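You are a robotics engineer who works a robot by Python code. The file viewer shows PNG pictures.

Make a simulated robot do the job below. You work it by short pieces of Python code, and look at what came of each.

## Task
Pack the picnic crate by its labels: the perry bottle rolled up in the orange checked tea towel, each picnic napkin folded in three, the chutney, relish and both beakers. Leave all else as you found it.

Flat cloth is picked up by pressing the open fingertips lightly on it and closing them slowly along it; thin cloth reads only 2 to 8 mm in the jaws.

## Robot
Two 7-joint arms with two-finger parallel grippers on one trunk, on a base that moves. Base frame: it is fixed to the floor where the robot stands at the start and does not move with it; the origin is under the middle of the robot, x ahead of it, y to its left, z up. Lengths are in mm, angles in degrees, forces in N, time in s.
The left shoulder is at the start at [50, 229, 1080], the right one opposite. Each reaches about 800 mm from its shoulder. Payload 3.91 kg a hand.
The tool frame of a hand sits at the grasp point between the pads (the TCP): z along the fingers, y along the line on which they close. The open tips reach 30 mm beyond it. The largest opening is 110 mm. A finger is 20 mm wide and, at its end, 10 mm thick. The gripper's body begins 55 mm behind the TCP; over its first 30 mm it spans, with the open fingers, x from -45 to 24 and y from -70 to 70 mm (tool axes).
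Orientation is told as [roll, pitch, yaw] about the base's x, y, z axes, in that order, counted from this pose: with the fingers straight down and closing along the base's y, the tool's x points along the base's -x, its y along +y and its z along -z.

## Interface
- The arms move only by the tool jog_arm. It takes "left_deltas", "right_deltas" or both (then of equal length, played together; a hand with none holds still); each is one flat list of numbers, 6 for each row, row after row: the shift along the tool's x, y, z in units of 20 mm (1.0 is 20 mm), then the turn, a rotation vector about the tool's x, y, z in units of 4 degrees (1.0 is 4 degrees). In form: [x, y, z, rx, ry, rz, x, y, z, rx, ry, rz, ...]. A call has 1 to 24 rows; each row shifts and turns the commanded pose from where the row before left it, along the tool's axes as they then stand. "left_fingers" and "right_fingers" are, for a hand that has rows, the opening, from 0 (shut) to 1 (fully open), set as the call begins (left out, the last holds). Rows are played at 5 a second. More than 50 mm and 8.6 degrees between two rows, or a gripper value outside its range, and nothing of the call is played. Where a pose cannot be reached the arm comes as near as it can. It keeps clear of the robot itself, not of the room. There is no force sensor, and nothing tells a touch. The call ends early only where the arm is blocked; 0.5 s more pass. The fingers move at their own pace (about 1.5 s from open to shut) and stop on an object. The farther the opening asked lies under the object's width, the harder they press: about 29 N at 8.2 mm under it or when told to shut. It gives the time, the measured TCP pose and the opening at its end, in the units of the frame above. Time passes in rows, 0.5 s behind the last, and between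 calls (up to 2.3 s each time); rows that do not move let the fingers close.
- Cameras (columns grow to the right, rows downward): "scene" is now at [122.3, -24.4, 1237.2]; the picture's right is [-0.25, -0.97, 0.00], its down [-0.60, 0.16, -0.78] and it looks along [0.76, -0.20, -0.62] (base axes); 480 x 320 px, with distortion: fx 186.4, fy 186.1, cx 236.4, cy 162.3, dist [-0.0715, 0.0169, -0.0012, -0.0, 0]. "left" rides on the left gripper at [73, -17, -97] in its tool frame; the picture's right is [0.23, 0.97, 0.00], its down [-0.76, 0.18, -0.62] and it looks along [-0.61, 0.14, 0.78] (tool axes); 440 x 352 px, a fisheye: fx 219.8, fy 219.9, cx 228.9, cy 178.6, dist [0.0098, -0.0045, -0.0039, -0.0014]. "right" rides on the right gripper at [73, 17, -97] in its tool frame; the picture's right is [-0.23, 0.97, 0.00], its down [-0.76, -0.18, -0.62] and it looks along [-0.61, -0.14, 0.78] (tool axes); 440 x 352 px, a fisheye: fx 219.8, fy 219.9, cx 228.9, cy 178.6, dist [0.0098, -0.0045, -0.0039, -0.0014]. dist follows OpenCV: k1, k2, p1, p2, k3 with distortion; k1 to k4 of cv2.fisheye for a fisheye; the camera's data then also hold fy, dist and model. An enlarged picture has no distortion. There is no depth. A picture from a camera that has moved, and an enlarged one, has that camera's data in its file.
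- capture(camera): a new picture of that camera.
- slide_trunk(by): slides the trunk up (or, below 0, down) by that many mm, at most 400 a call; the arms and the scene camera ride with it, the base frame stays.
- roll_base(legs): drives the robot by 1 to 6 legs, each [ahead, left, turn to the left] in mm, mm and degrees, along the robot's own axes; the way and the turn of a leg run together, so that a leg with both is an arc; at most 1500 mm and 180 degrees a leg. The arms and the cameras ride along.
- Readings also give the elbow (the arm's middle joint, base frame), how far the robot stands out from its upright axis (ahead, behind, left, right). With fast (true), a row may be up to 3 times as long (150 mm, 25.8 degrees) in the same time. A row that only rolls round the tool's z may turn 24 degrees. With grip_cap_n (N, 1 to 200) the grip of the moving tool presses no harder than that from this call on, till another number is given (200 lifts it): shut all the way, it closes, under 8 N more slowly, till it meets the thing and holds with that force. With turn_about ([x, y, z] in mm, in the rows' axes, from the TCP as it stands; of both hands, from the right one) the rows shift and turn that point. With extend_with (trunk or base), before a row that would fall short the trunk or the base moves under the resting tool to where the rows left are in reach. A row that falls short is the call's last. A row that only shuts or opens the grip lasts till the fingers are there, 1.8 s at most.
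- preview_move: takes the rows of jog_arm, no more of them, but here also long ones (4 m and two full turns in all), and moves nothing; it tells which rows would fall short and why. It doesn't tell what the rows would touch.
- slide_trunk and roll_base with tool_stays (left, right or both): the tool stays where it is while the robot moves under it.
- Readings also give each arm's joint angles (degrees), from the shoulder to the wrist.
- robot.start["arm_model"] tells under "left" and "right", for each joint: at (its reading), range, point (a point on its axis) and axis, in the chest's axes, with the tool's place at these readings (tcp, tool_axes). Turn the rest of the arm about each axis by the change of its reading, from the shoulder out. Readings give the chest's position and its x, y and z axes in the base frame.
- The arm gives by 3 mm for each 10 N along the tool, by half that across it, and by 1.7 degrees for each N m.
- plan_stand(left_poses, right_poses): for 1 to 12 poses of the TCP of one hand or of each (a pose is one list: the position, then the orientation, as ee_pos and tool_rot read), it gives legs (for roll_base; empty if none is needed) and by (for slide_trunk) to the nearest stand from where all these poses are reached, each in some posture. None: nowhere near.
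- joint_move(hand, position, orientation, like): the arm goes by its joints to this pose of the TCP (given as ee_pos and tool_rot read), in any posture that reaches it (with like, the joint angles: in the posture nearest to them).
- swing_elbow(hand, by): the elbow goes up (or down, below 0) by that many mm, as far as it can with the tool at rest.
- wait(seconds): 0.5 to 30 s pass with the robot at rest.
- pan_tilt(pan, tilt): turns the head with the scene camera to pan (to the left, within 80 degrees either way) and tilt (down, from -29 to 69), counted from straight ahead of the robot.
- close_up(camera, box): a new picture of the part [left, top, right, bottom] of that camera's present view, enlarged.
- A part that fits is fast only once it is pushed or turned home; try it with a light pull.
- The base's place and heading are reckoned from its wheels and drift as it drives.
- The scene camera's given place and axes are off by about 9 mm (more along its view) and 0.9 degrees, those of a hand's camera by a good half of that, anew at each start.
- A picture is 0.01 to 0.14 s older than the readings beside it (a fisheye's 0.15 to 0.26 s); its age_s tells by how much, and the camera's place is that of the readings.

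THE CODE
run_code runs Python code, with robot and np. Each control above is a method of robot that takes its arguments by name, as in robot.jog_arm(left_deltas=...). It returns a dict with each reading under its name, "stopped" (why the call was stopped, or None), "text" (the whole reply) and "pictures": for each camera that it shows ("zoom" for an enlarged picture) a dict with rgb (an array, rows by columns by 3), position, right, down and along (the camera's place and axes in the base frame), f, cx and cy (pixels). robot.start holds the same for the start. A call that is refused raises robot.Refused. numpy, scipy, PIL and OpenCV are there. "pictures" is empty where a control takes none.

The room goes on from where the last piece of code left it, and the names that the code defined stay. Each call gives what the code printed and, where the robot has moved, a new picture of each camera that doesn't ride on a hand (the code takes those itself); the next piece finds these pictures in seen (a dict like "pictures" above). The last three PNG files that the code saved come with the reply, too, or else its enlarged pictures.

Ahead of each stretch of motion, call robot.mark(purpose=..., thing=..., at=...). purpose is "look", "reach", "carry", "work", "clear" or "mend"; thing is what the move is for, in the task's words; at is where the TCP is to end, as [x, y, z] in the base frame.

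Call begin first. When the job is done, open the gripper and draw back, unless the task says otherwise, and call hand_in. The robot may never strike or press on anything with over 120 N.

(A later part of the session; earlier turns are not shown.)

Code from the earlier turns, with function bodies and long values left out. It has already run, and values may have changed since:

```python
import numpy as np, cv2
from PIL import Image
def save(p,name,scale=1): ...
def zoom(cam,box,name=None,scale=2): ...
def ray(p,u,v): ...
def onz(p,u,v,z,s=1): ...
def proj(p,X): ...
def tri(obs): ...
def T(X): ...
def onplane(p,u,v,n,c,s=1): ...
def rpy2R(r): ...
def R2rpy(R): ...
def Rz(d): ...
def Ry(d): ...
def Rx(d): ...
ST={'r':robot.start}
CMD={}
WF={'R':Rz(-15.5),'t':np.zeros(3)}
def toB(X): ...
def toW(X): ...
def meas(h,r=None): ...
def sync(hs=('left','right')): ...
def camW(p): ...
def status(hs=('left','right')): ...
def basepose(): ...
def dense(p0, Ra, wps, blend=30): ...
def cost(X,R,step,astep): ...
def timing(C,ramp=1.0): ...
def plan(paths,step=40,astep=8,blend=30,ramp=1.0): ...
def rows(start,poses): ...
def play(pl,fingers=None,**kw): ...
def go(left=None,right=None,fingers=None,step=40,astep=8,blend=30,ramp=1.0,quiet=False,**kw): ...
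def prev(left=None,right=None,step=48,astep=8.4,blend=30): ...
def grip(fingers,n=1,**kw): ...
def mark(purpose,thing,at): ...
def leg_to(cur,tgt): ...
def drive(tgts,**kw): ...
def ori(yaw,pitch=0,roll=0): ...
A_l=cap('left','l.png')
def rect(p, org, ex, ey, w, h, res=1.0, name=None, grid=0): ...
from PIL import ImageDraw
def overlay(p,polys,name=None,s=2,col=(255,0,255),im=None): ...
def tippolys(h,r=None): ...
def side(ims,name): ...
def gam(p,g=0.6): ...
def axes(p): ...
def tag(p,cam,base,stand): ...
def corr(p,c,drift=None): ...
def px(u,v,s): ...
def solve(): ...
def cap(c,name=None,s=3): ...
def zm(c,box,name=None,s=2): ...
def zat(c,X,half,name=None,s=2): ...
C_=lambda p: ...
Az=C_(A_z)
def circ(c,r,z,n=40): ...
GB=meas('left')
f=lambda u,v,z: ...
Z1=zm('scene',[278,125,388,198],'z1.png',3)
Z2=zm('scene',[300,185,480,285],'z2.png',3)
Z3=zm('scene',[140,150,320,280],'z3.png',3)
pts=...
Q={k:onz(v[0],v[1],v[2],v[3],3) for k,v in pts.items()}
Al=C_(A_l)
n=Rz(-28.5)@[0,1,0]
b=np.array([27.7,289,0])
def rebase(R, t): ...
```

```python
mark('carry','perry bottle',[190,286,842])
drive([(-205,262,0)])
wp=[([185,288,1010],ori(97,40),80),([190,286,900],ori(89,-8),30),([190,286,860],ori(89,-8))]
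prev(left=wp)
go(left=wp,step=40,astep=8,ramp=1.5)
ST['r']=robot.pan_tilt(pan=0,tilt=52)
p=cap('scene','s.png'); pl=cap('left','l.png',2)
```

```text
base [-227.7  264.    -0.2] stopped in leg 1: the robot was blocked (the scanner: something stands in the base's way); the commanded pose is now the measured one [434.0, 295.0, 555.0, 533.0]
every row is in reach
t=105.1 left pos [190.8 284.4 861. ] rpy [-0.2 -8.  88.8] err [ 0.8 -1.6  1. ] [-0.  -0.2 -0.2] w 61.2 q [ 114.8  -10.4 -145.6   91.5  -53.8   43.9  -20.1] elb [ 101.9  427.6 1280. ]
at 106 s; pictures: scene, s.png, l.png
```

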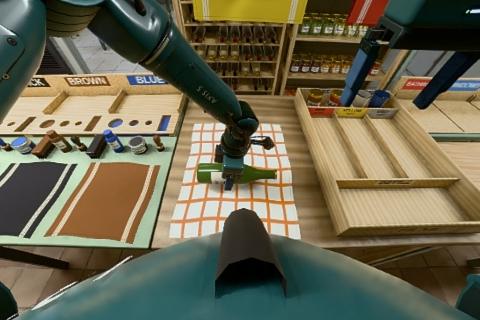

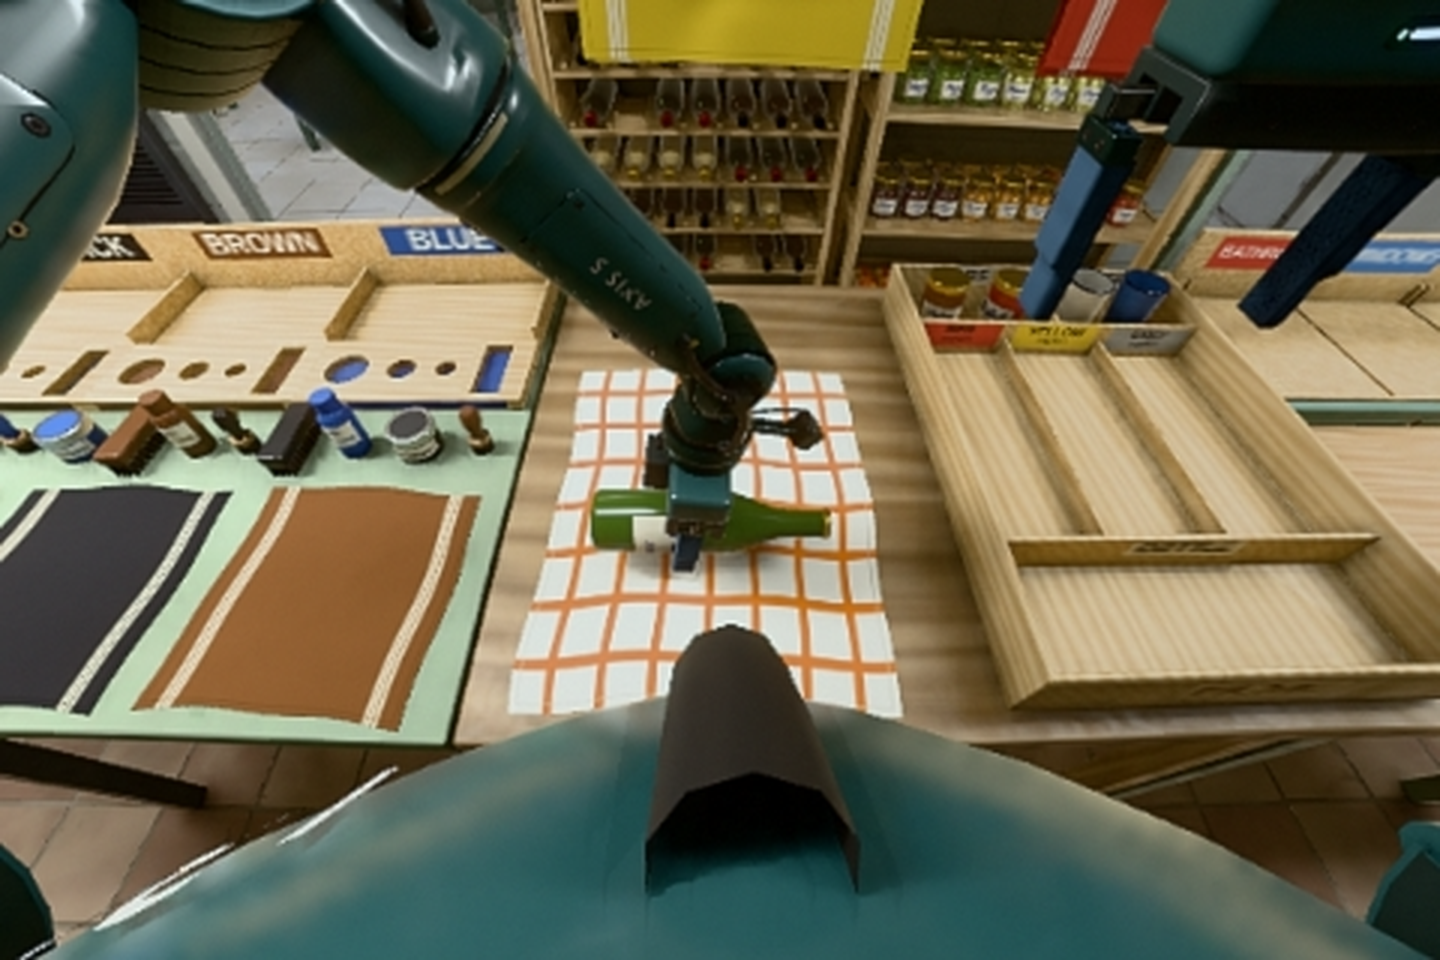

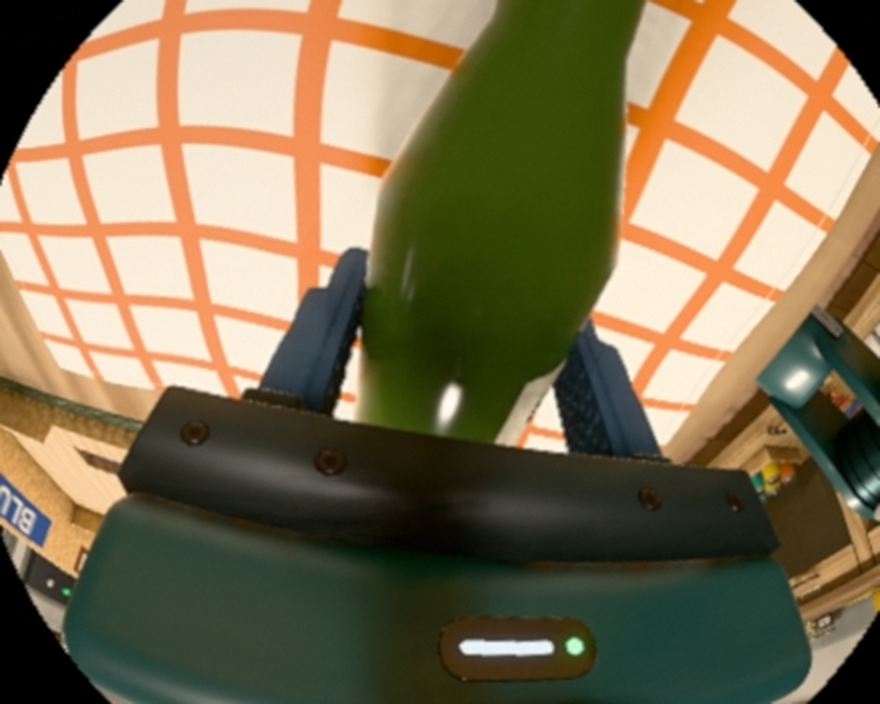

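```python
z=zm('scene',[150,110,330,245]); 
def bottle(c,d,n=24):
    d=np.array(d,float); d/=np.linalg.norm(d); a=np.cross(d,[0,0,1]); a/=np.linalg.norm(a); b=np.cross(a,d); t=np.linspace(0,2*np.pi,n)[:,None]
    return [np.array(c)+d*s+r*(np.cos(t)*a+np.sin(t)*b) for s,r in [(0,32),(62,32),(124,32),(174,15),(219,15)]]
pl_,Rl_=meas('left'); d=Rl_@GB[1].T@[0,0,1]; c=pl_+Rl_@GB[1].T@(np.array([541,17,801])-GB[0]); print(c,d*100)
overlay(z,bottle(c,d)+tippolys('left'),'z1.png',3)
rect(p,[500,480,803.5],[0,-1,0],[-1,0,0],420,520,2,'z2.png');
```

```text
[189.9 372.1 853.4] [  -1.9 -100.     0.3]
at 106 s; pictures: z1.png, z2.png
```

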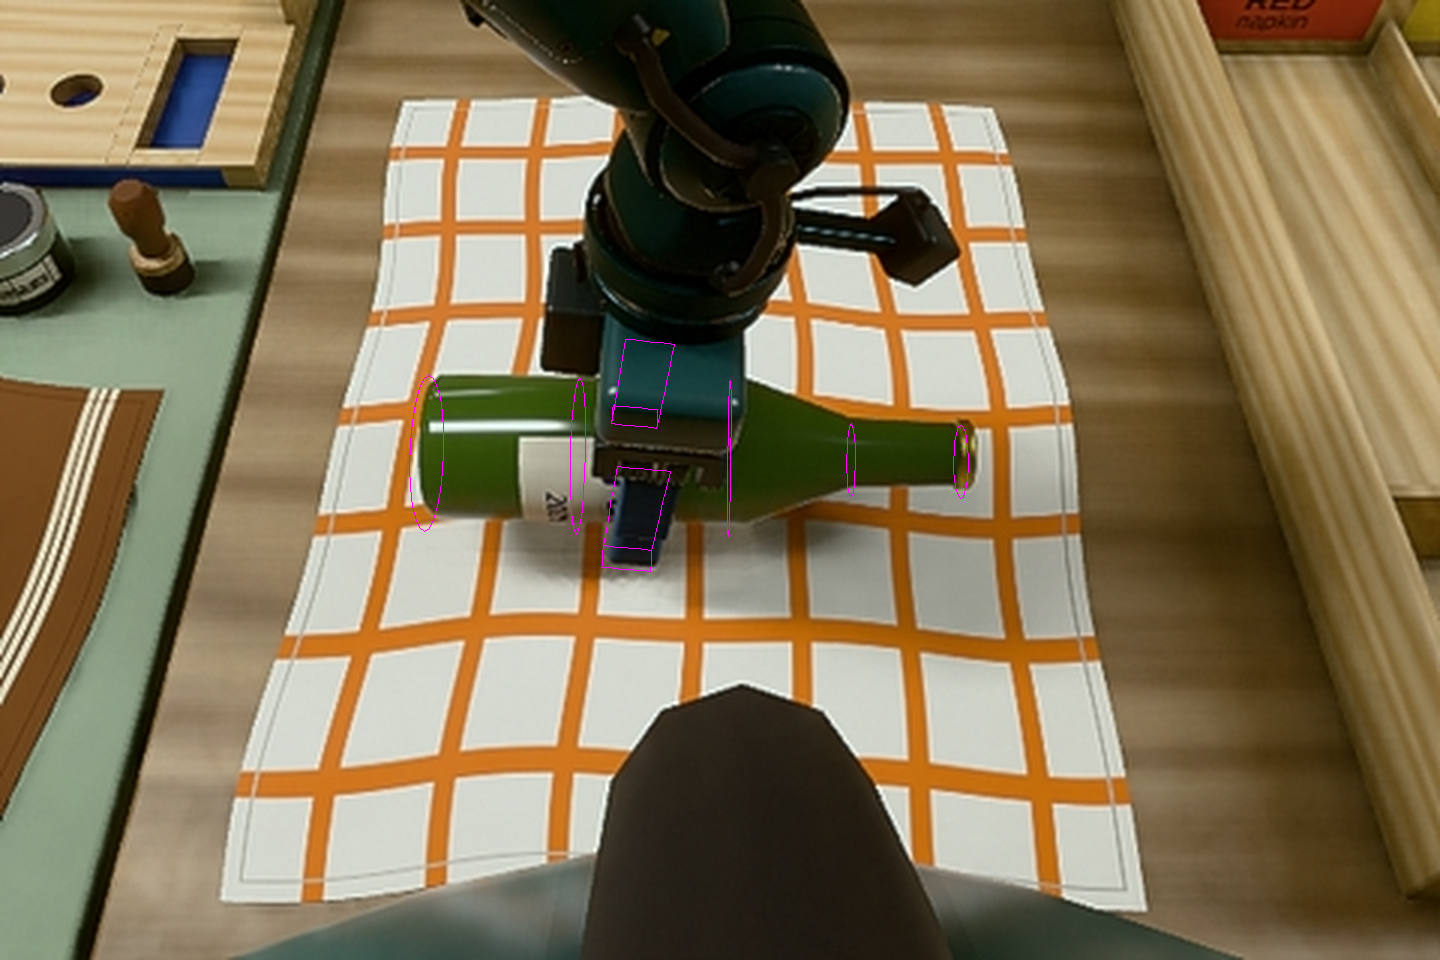

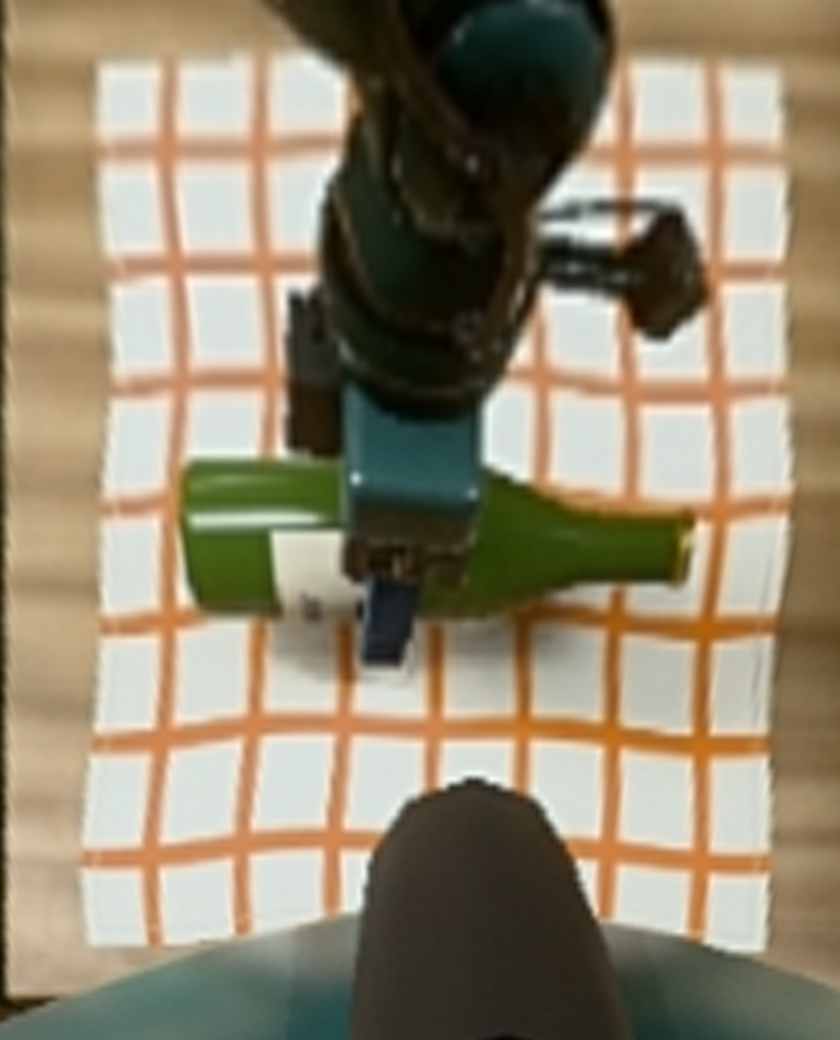

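```python
mark('carry','perry bottle',[224,286,842])
go(left=[([224,286,856],ori(89.3,-8),12),([224,286,841],ori(89.3,-8))],step=20,ramp=1.5)
r=play({'left':[CMD['left']]}); status(('left',))
mark('clear','perry bottle',[224,286,841])
grip({'left':76},n=2)
z=zm('scene',[150,110,330,245],'z1.png',2); cap('left','l.png',2);
```

```text
t=107.5 left pos [222.9 286.6 840.6] rpy [ 0.1 -8.  89.3] err [-1.1  0.6 -0.4] [0.  0.1 0. ] w 61.2 q [ 104.5   -4.6 -139.2   81.9  -64.4   52.6  -20.6] elb [ 125.6  460.4 1234.7]
t=107.8 left pos [223.  286.7 840.8] rpy [ 0.1 -8.  89.3] err [-1.   0.7 -0.2] [0.  0.1 0. ] w 61.2 q [ 104.5   -4.6 -139.2   81.9  -64.4   52.6  -20.6] elb [ 125.6  460.4 1234.7]
t=108.6 left pos [223.1 286.6 841. ] rpy [ 0.  -8.  89.3] err [-0.9  0.6 -0. ] [-0. -0. -0.] w 76.0 q [ 104.5   -4.6 -139.2   81.8  -64.3   52.6  -20.7] elb [ 125.6  460.4 1234.7]
at 109 s; pictures: scene, z1.png, l.png
```

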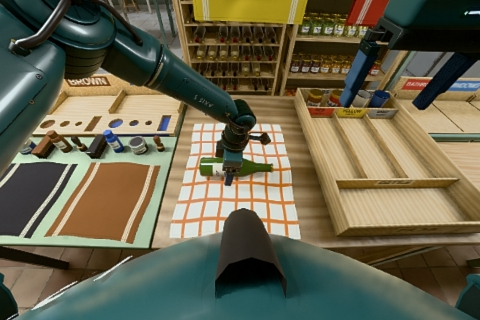

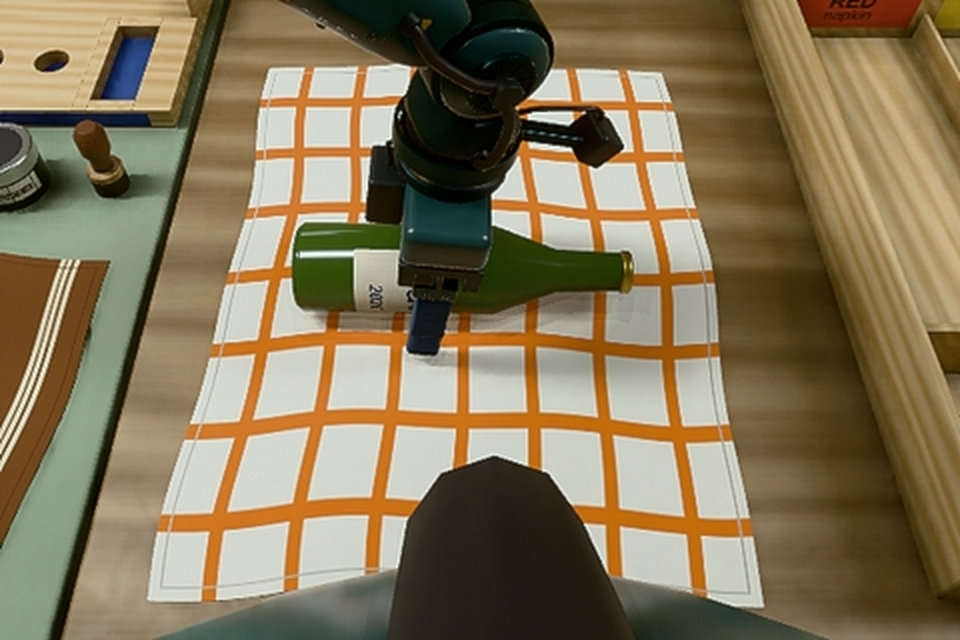

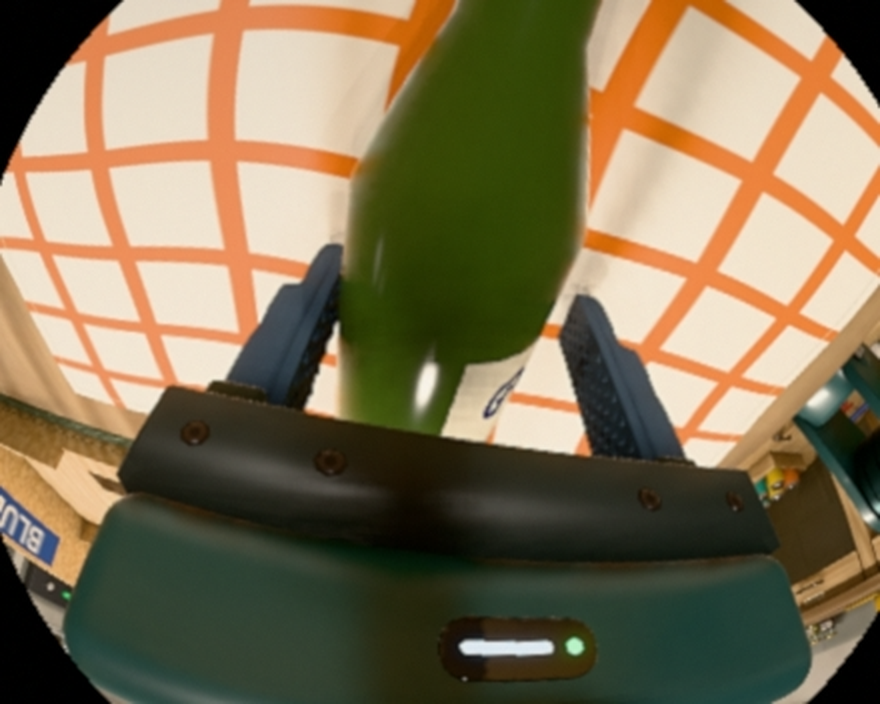

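```python
a0=cap('left')
grip({'left':98},n=3)
a1=cap('left')
side([Image.fromarray(a['rgb']).resize((880,704)) for a in (a0,a1)],'l.png')
```

```text
t=109.7 left pos [223.1 286.6 840.9] rpy [ 0.  -8.  89.3] err [-0.9  0.6 -0.1] [-0. -0. -0.] w 98.2 q [ 104.5   -4.6 -139.2   81.8  -64.3   52.6  -20.7] elb [ 125.6  460.4 1234.7]
at 110 s; pictures: scene, l.png
```

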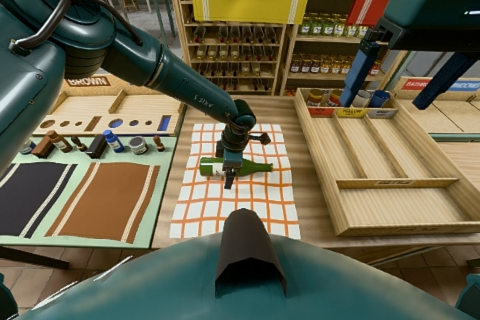

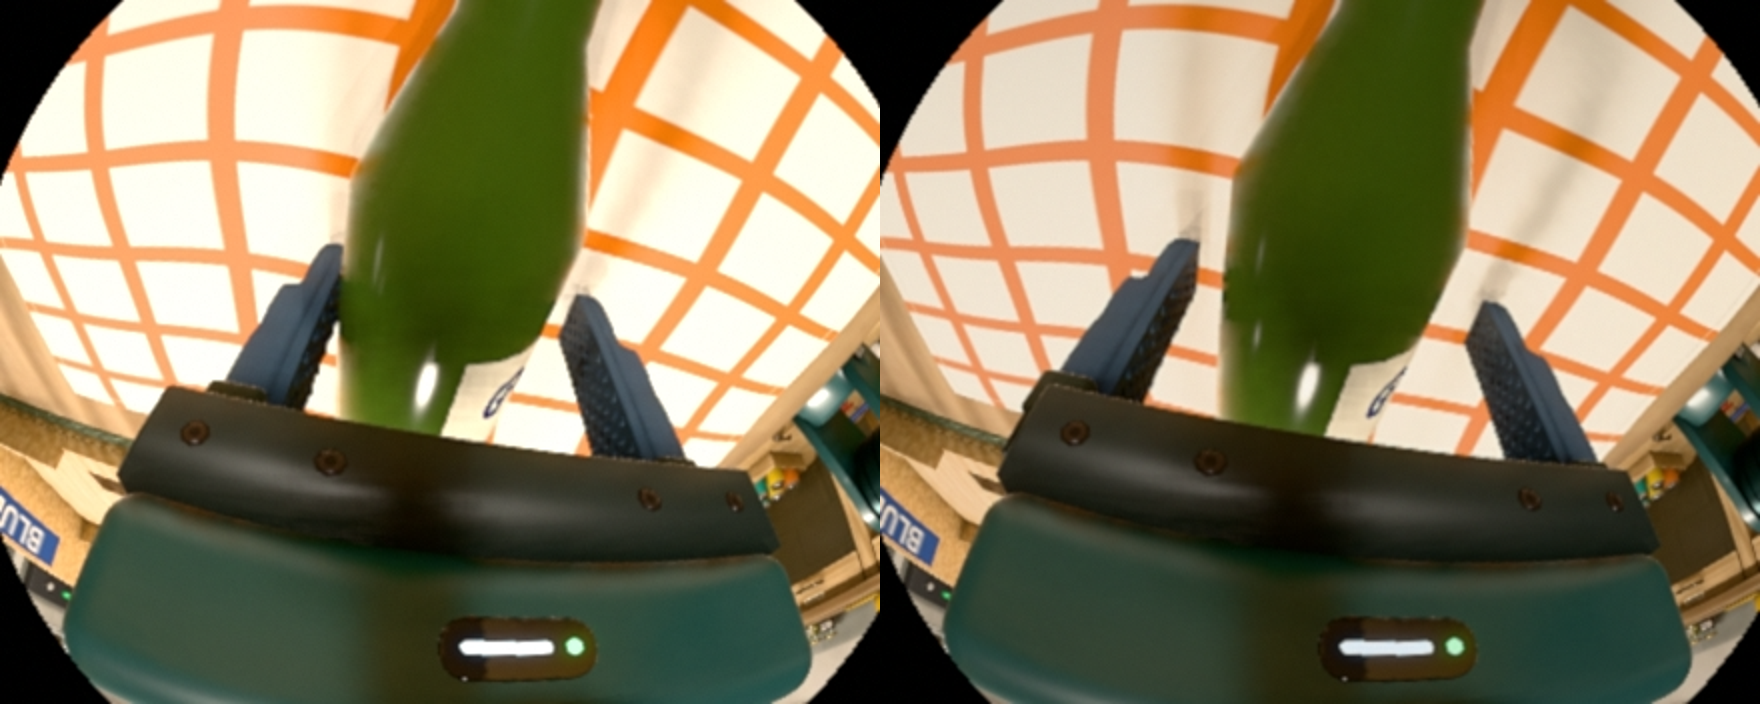

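```python
def go(left=None,right=None,fingers=None,step=40,astep=8,blend=30,ramp=1.0,quiet=False,hold=0,**kw):
    paths={h:w for h,w in (('left',left),('right',right)) if w is not None}
    pl=plan(paths,step,astep,blend,ramp)
    for h in pl: pl[h]=pl[h]+[pl[h][-1]]*hold
    r=play(pl,fingers,**kw)
    if not quiet: status(tuple(paths))
    return r
wl=[([224,286,925],ori(90,-6),20),([130,370,925],ori(90),40),([62,394,875],ori(90))]
wr=[([115,70,1080],ori(-30),40),([80,120,950],ori(-70),40),([60,138,875],ori(-90))]
prev(left=wl,right=wr)
mark('reach','orange checked tea towel',[62,394,833])
go(left=wl,right=wr,fingers={'right':64},step=42,astep=8.4,hold=1)
pl=cap('left','l.png',2); pr=cap('right','r.png',2); p=cap('scene','s.png')
```

```text
every row is in reach
t=112.7 left pos [ 63.8 393.4 875.7] rpy [ 0.1 -0.2 89.8] err [ 1.8 -0.6  0.7] [ 0.2  0.1 -0.2] w 98.2 q [ 102.3   33.6 -127.1  132.2 -103.1   61.1    8.3] elb [  85.8  654.6 1216.9]
t=112.7 right pos [ 60.4 137.4 874.7] rpy [ -0.1  -0.1 -89.9] err [ 0.4 -0.6 -0.3] [-0.1  0.1  0.1] w 63.8 q [  77.2   42.9 -101.3  132.9 -110.6   82.1    2.3] elb [  53.8 -158.4 1115.2]
at 113 s; pictures: scene, l.png, r.png, s.png
```

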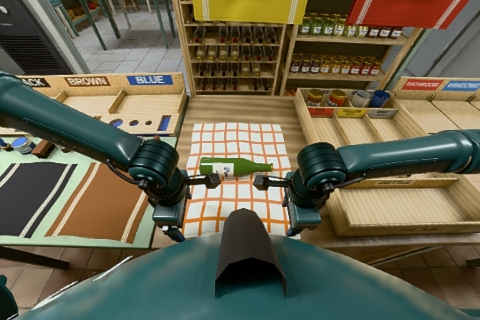

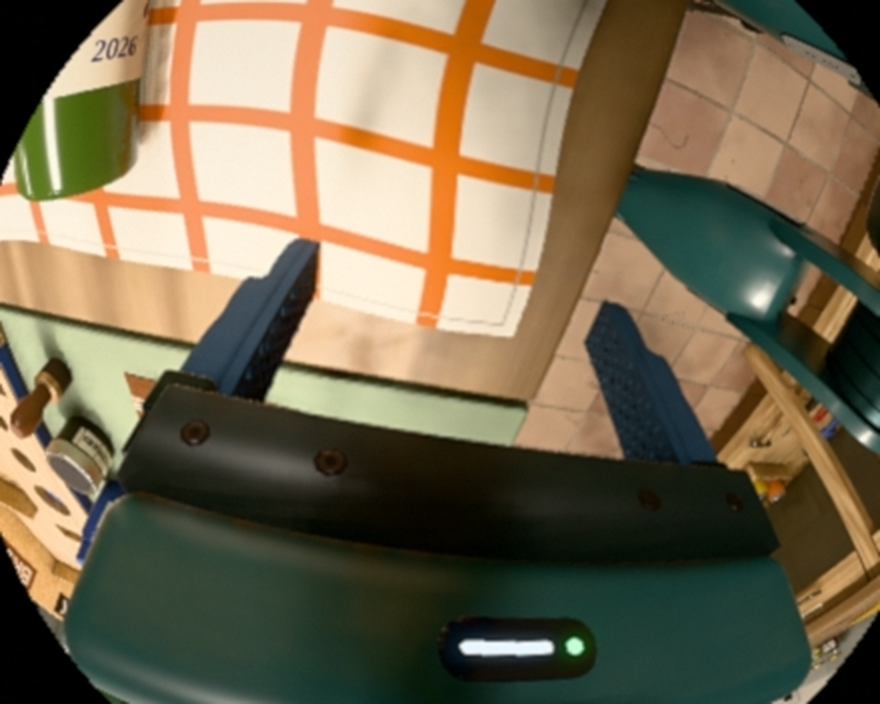

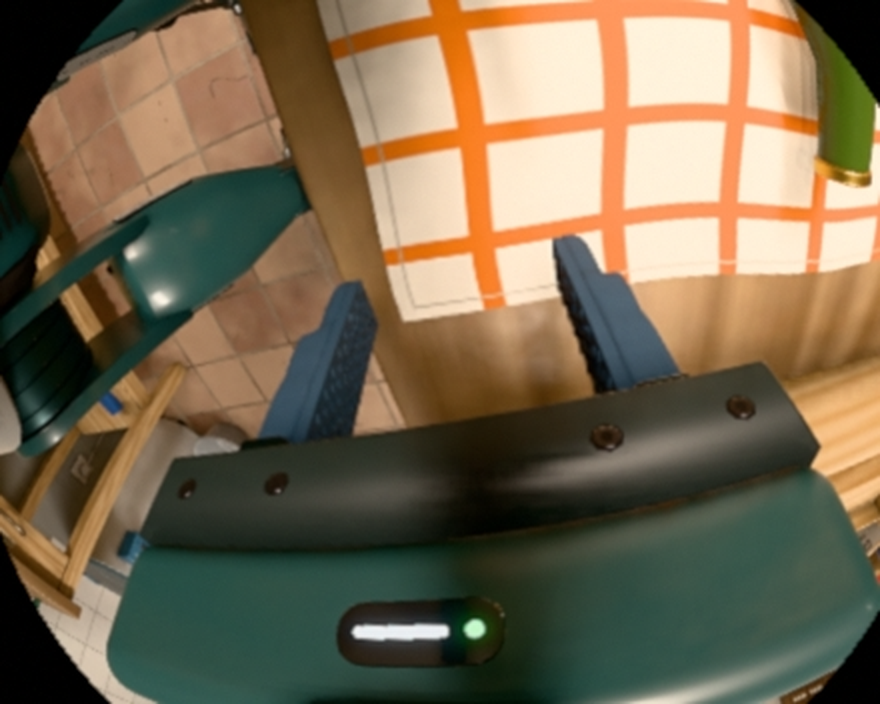

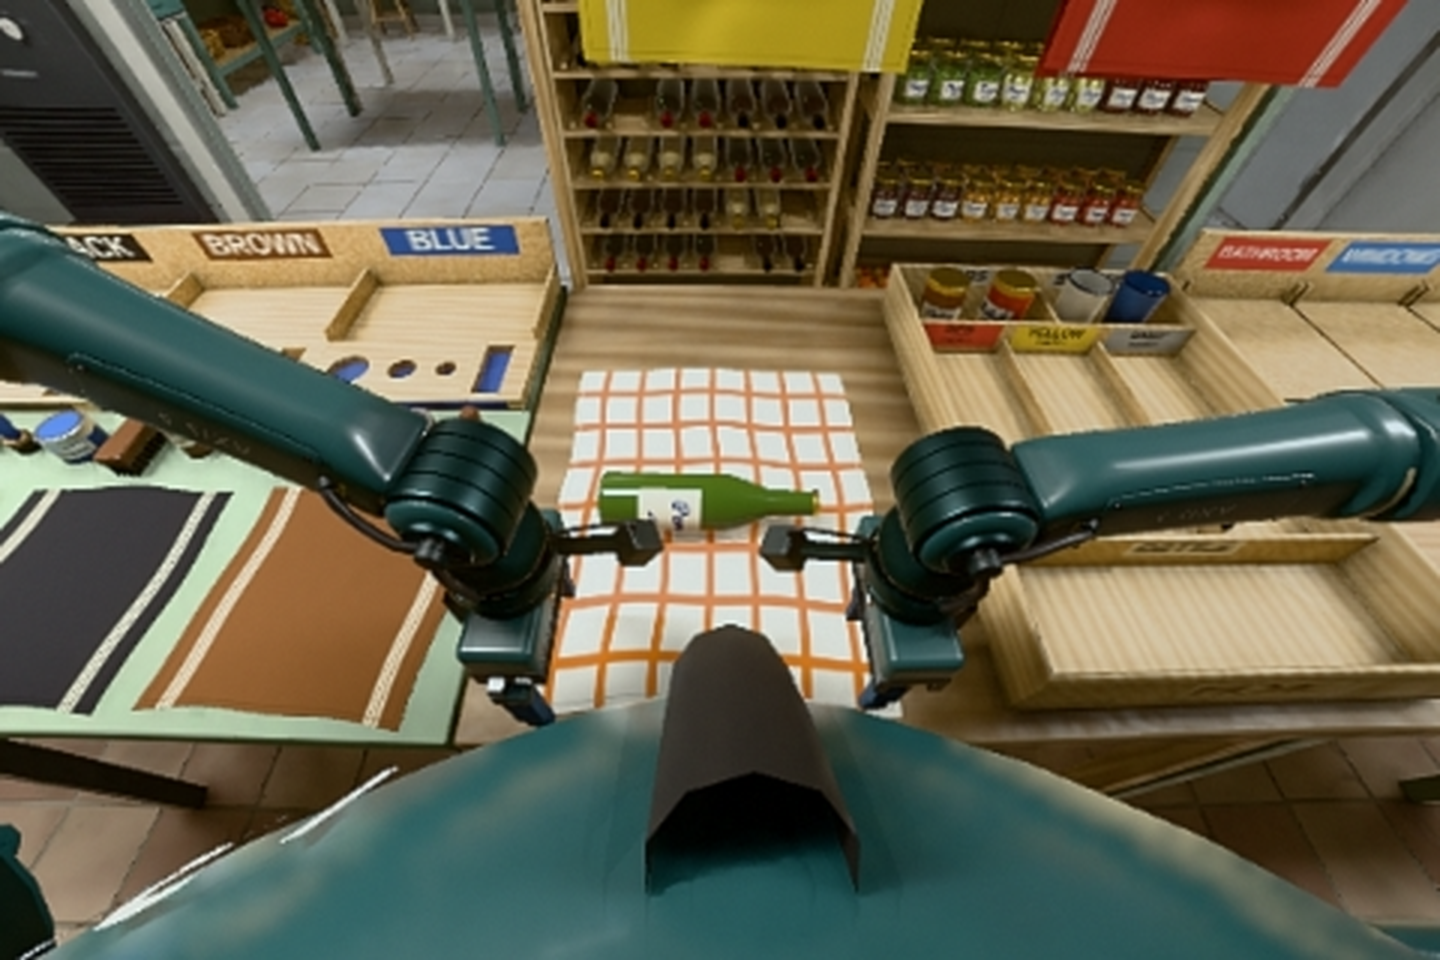

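```python
def topview(p,x0,x1,y0,y1,z,res=2,grid=20,name=None,marks=()):
    im=Image.fromarray(rect(p,[x1,y1,z],[0,-1,0],[-1,0,0],y1-y0,x1-x0,res)); d=ImageDraw.Draw(im,'RGBA')
    for x in range(int(np.ceil(x0/grid))*grid,int(x1)+1,grid):
        d.line([(0,(x1-x)*res),(im.width,(x1-x)*res)],fill=(0,255,255,70)); d.text((2,(x1-x)*res-11),str(x),fill=(255,0,255,255))
    for y in range(int(np.ceil(y0/grid))*grid,int(y1)+1,grid):
        d.line([((y1-y)*res,0),((y1-y)*res,im.height)],fill=(0,255,255,70)); d.text(((y1-y)*res+2,2),str(y),fill=(255,0,255,255))
    for m in marks: d.ellipse([(y1-m[1])*res-3,(x1-m[0])*res-3,(y1-m[1])*res+3,(x1-m[0])*res+3],outline=(255,0,0,255))
    if name: im.save(name)
    return im
pl=cap('left'); pr=cap('right')
side([topview(pl,-10,150,300,460,803.5,5),topview(pr,-10,150,70,230,803.5,5)],'l.png')
print(onz(pl,514,336,803.5,2),onz(z,148,600,803.5,2),onz(pr,403,321,803.5,2),onz(z,763,606,803.5,2))
print(tri([(pl,514,336,2),(z,148,600,2)]),tri([(pr,403,321,2),(z,763,606,2)]))
```

```text
[ 25.7 434.9 803.5] [ 27.3 434.8 803.5] [ 26.2  98.6 803.5] [ 24.   97.8 803.5]
(array([ 26.5, 433.8, 805.7]), [0.3, 0.3]) (array([ 25.1,  96.4, 799.7]), [0.1, 0.1])
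at 113 s; pictures: l.png
```

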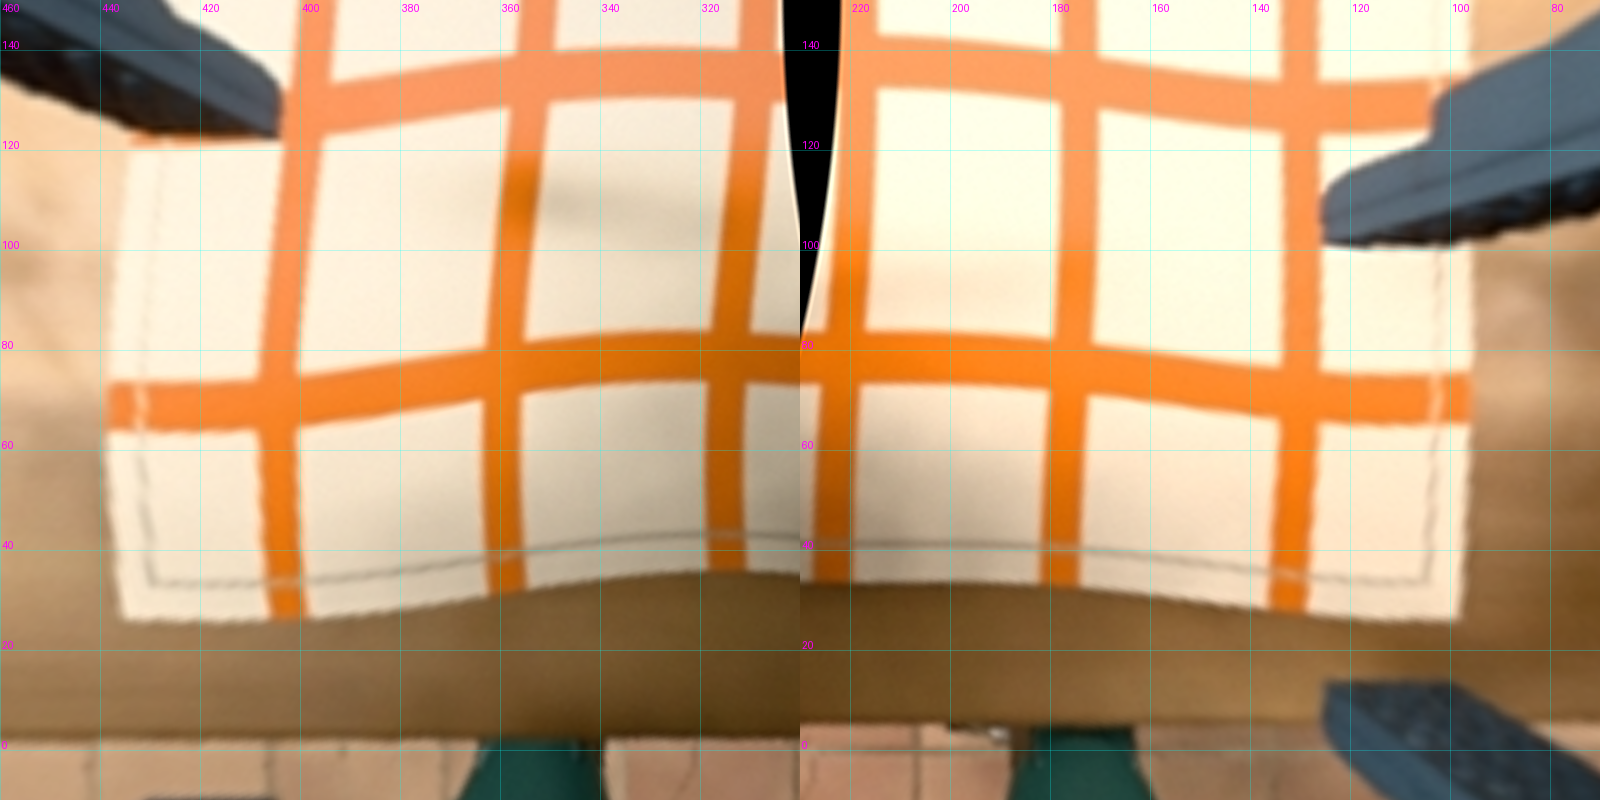

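```python
go(left=[([65.5,394,845],ori(90),0),([65.5,394,832],ori(90))],right=[([67,138,845],ori(-90),0),([67,138,832],ori(-90))],fingers={'left':62,'right':62},step=14,hold=2)
pl=cap('left','l.png',2); pr=cap('right','r.png',2)
```

```text
t=114.1 left pos [ 67.8 391.7 833.3] rpy [ 0.1 -0.2 89.8] err [ 2.3 -2.3  1.3] [ 0.2  0.1 -0.2] w 62.2 q [  93.4   33.2 -126.6  127.7 -110.5   61.4    8.5] elb [  87.8  648.6 1174.5]
t=114.1 right pos [ 66.2 136.8 831.1] rpy [ -0.1   0.  -89.7] err [-0.8 -1.2 -0.9] [-0.   0.1  0.3] w 61.9 q [  72.7   41.8 -104.5  127.9 -116.6   78.3    0.5] elb [  52.6 -153.1 1094.2]
at 114 s; pictures: scene, l.png, r.png
```

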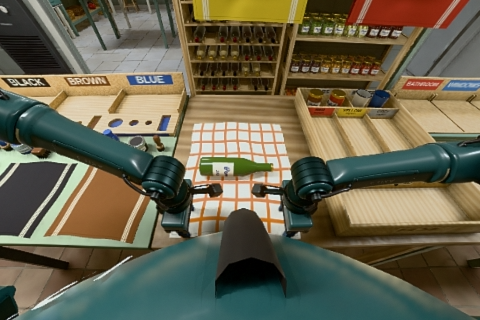

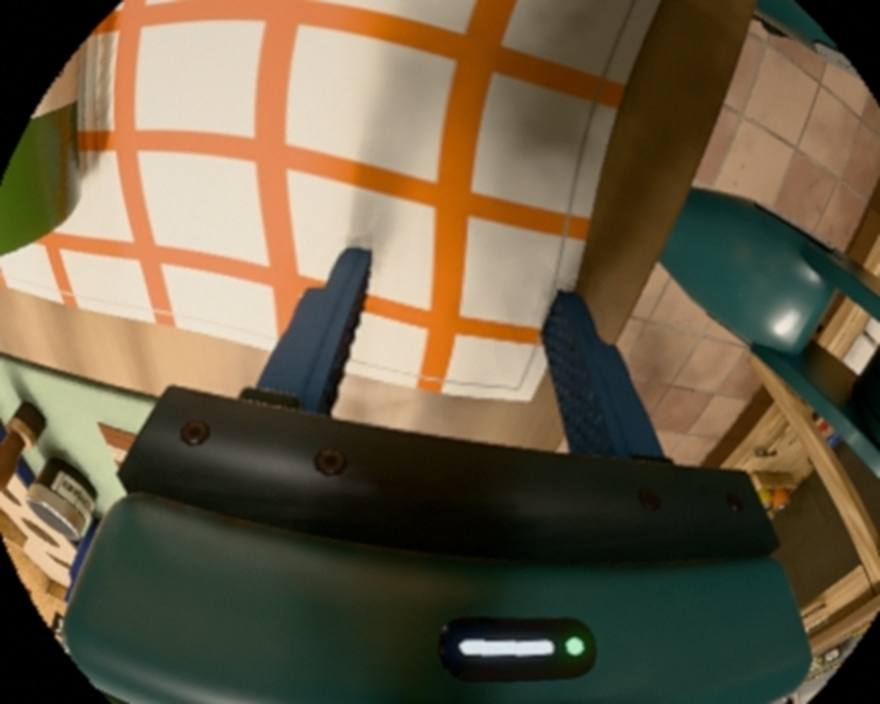

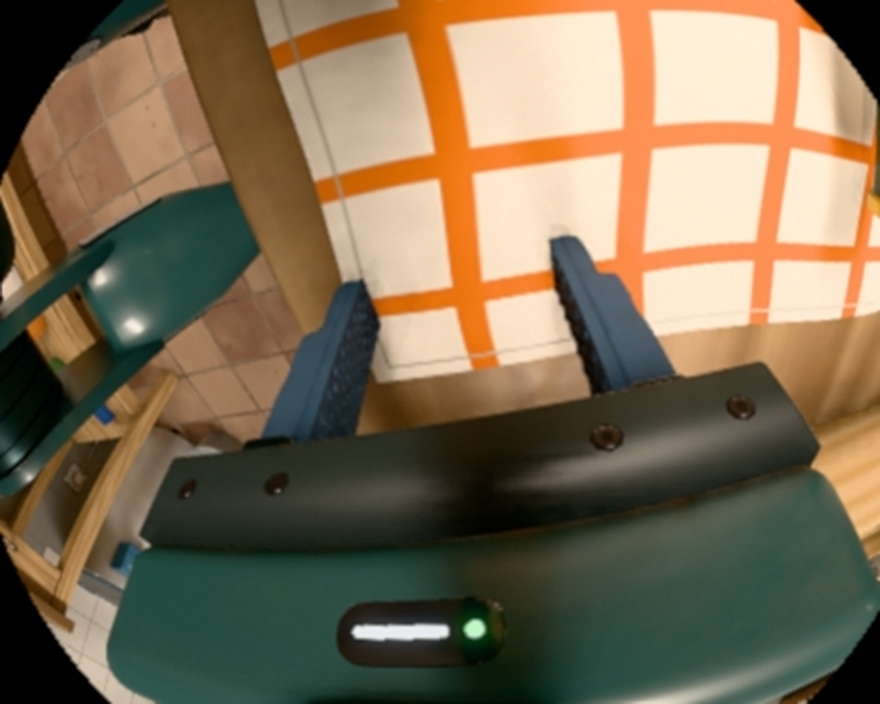

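```python
go(left=[([64.5,394,829],ori(90))],right=[([67.5,138,829],ori(-90))],hold=2)
zl1=zm('left',[150,100,320,200]); zr1=zm('right',[140,100,320,200])
side([Image.fromarray(a['rgb']).resize((880,880)) for a in (zl1,zr1)],'l.png')
```

```text
t=115.0 left pos [ 66.2 392.5 831.8] rpy [ 0.1 -0.1 89.8] err [ 1.7 -1.5  2.8] [ 0.1  0.1 -0.2] w 62.1 q [  93.2   33.2 -126.6  127.6 -110.7   61.4    8.6] elb [  90.6  649.7 1169.3]
t=115.0 right pos [ 66.3 137.2 830.9] rpy [ -0.1  -0.1 -89.7] err [-1.2 -0.8  1.9] [-0.1  0.1  0.3] w 61.9 q [  72.6   41.6 -104.5  127.8 -116.6   78.4    0.5] elb [  49.3 -153.4 1092.4]
at 115 s; pictures: scene, l.png
```

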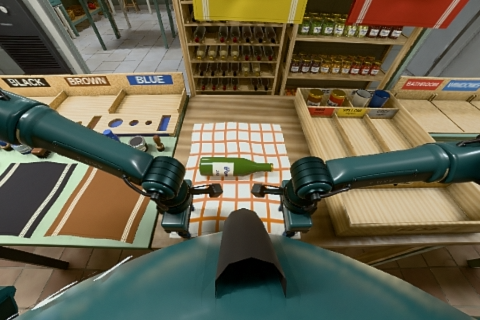

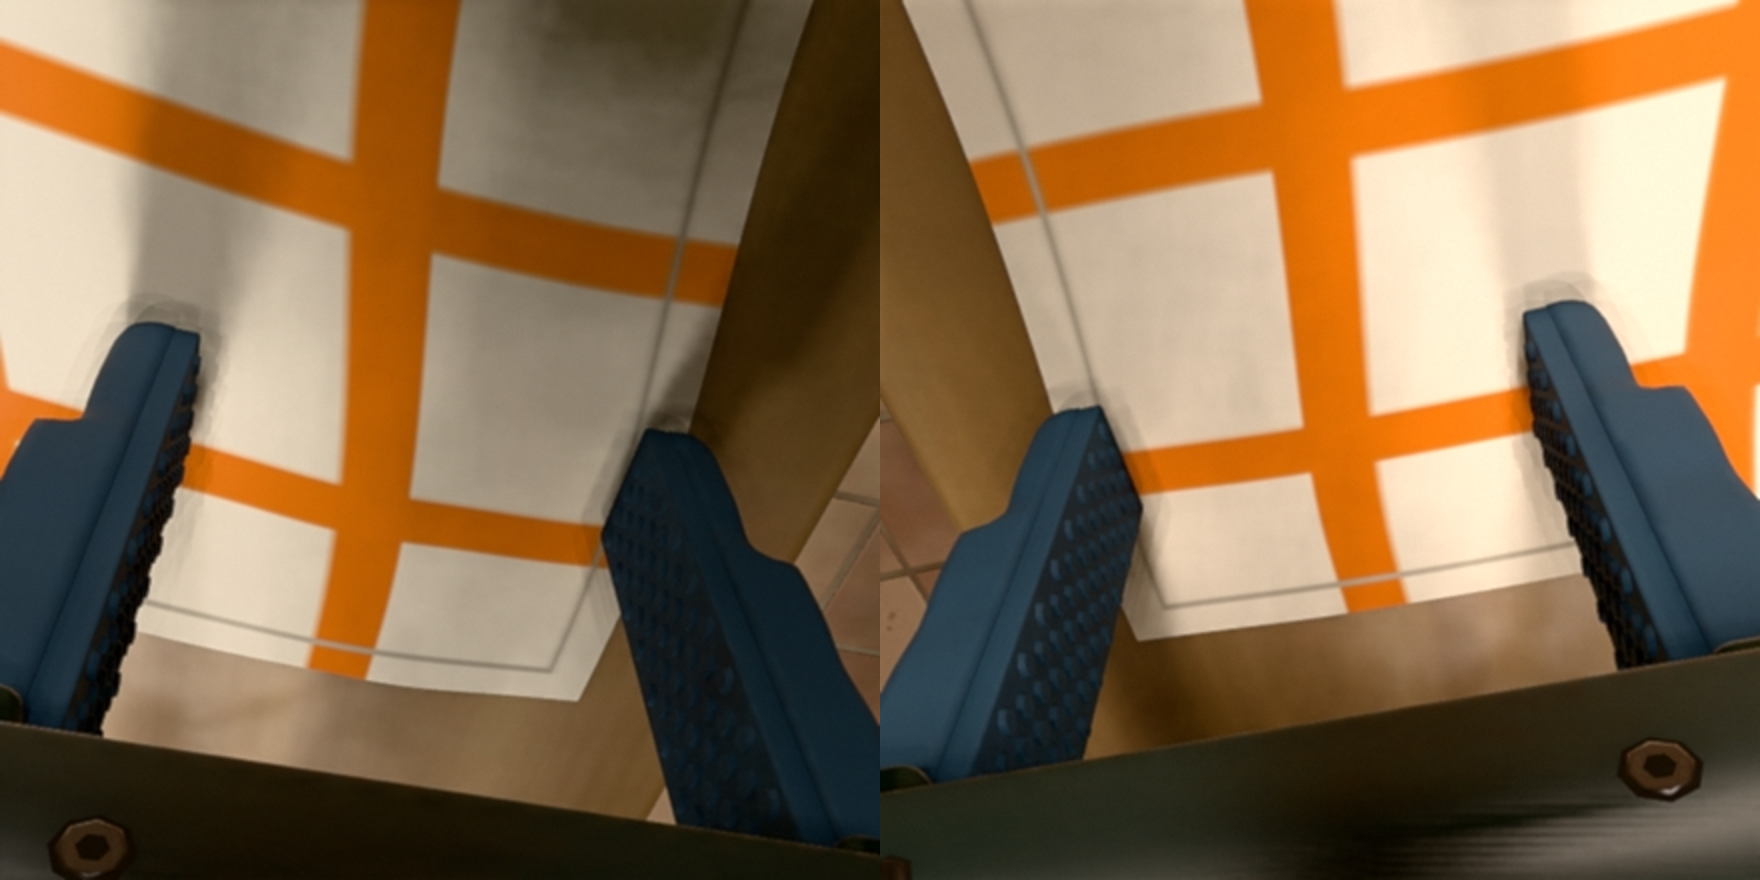

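```python
mark('work','orange checked tea towel',[96,394,830])
pl_={'left':[(np.array([64.5+d,394,829.3]),ori(90)) for d in (5,11,16)],'right':[(np.array([67.5+d,138,829.]),ori(-90)) for d in (5,11,16)]}
play(pl_,{'left':30,'right':30},grip_cap_n=200); status()
def both(name='l.png'):
    a=zm('left',[120,60,340,240]); b=zm('right',[120,60,340,240])
    side([Image.fromarray(q['rgb']).resize((880,880)) for q in (a,b)],name); return a,b
both();
```

```text
t=116.1 left pos [ 81.1 391.9 831.3] rpy [ 0.2  0.2 90. ] err [ 0.6 -2.1  2. ] [-0.2  0.2 -0. ] w 30.0 q [  93.4   33.5 -126.   125.2 -108.7   60.7    5.6] elb [  88.1  654.6 1175.2]
t=116.1 right pos [ 81.  137.8 831.3] rpy [ -0.2  -0.2 -90. ] err [-2.5 -0.2  2.3] [-0.2  0.2 -0. ] w 29.6 q [  73.2   41.2 -103.6  125.  -114.8   77.9   -2. ] elb [  53.1 -154.  1094.4]
at 116 s; pictures: scene, l.png
```

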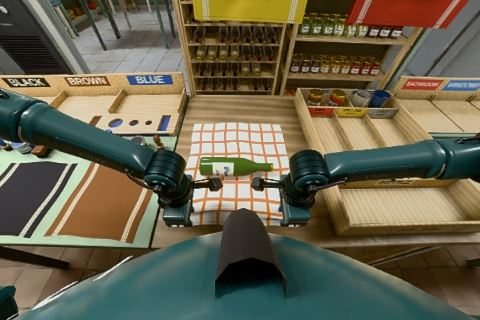

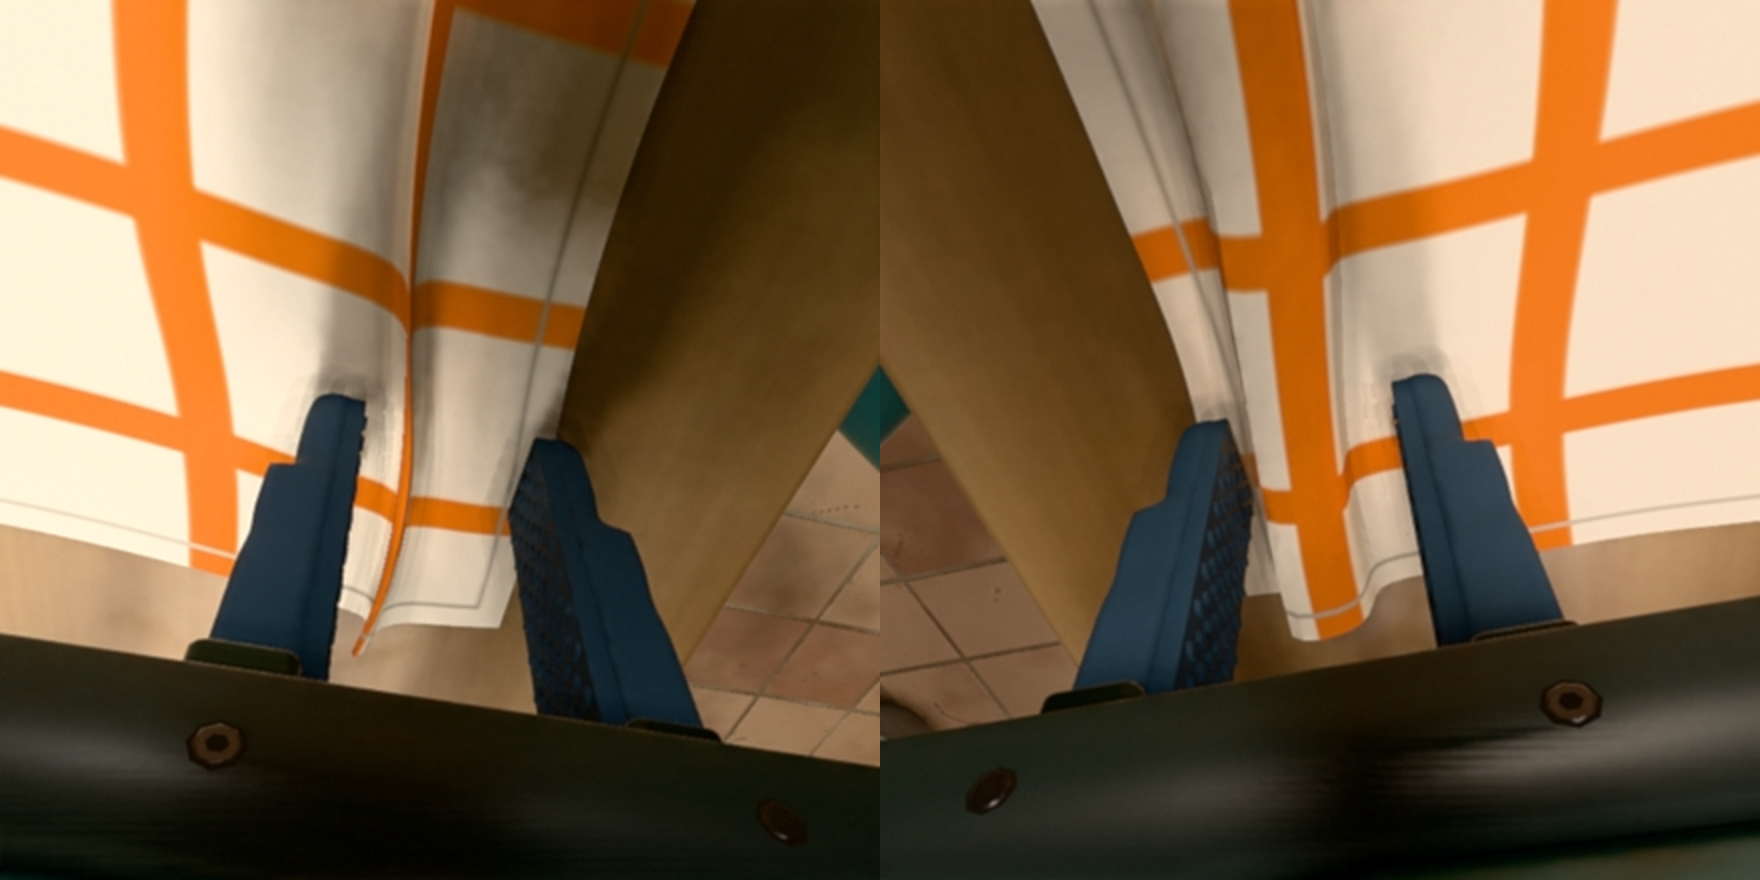

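```python
pl_={'left':[(np.array([64.5+d,394,829.6]),ori(90)) for d in (21,26,29,29)],'right':[(np.array([67.5+d,138,829.6]),ori(-90)) for d in (21,26,29,29)]}
play(pl_,{'left':0,'right':0}); status()
both(); zm('scene',[130,120,350,267],'z1.png',3);
```

```text
t=117.0 left pos [ 91.6 393.2 831.2] rpy [ 0.1  0.1 90. ] err [-1.9 -0.8  1.6] [-0.1  0.1 -0. ] w 2.4 q [  93.6   33.4 -125.6  123.  -107.1   60.5    3.2] elb [  86.8  652.2 1172.1]
t=117.0 right pos [ 96.2 138.3 831.1] rpy [ -0.4   0.1 -89.8] err [-0.3  0.3  1.5] [0.1 0.4 0.2] w 8.1 q [  73.6   40.7 -102.9  122.4 -113.3   77.4   -4.5] elb [  59.4 -151.4 1093.9]
at 117 s; pictures: scene, l.png, z1.png
```

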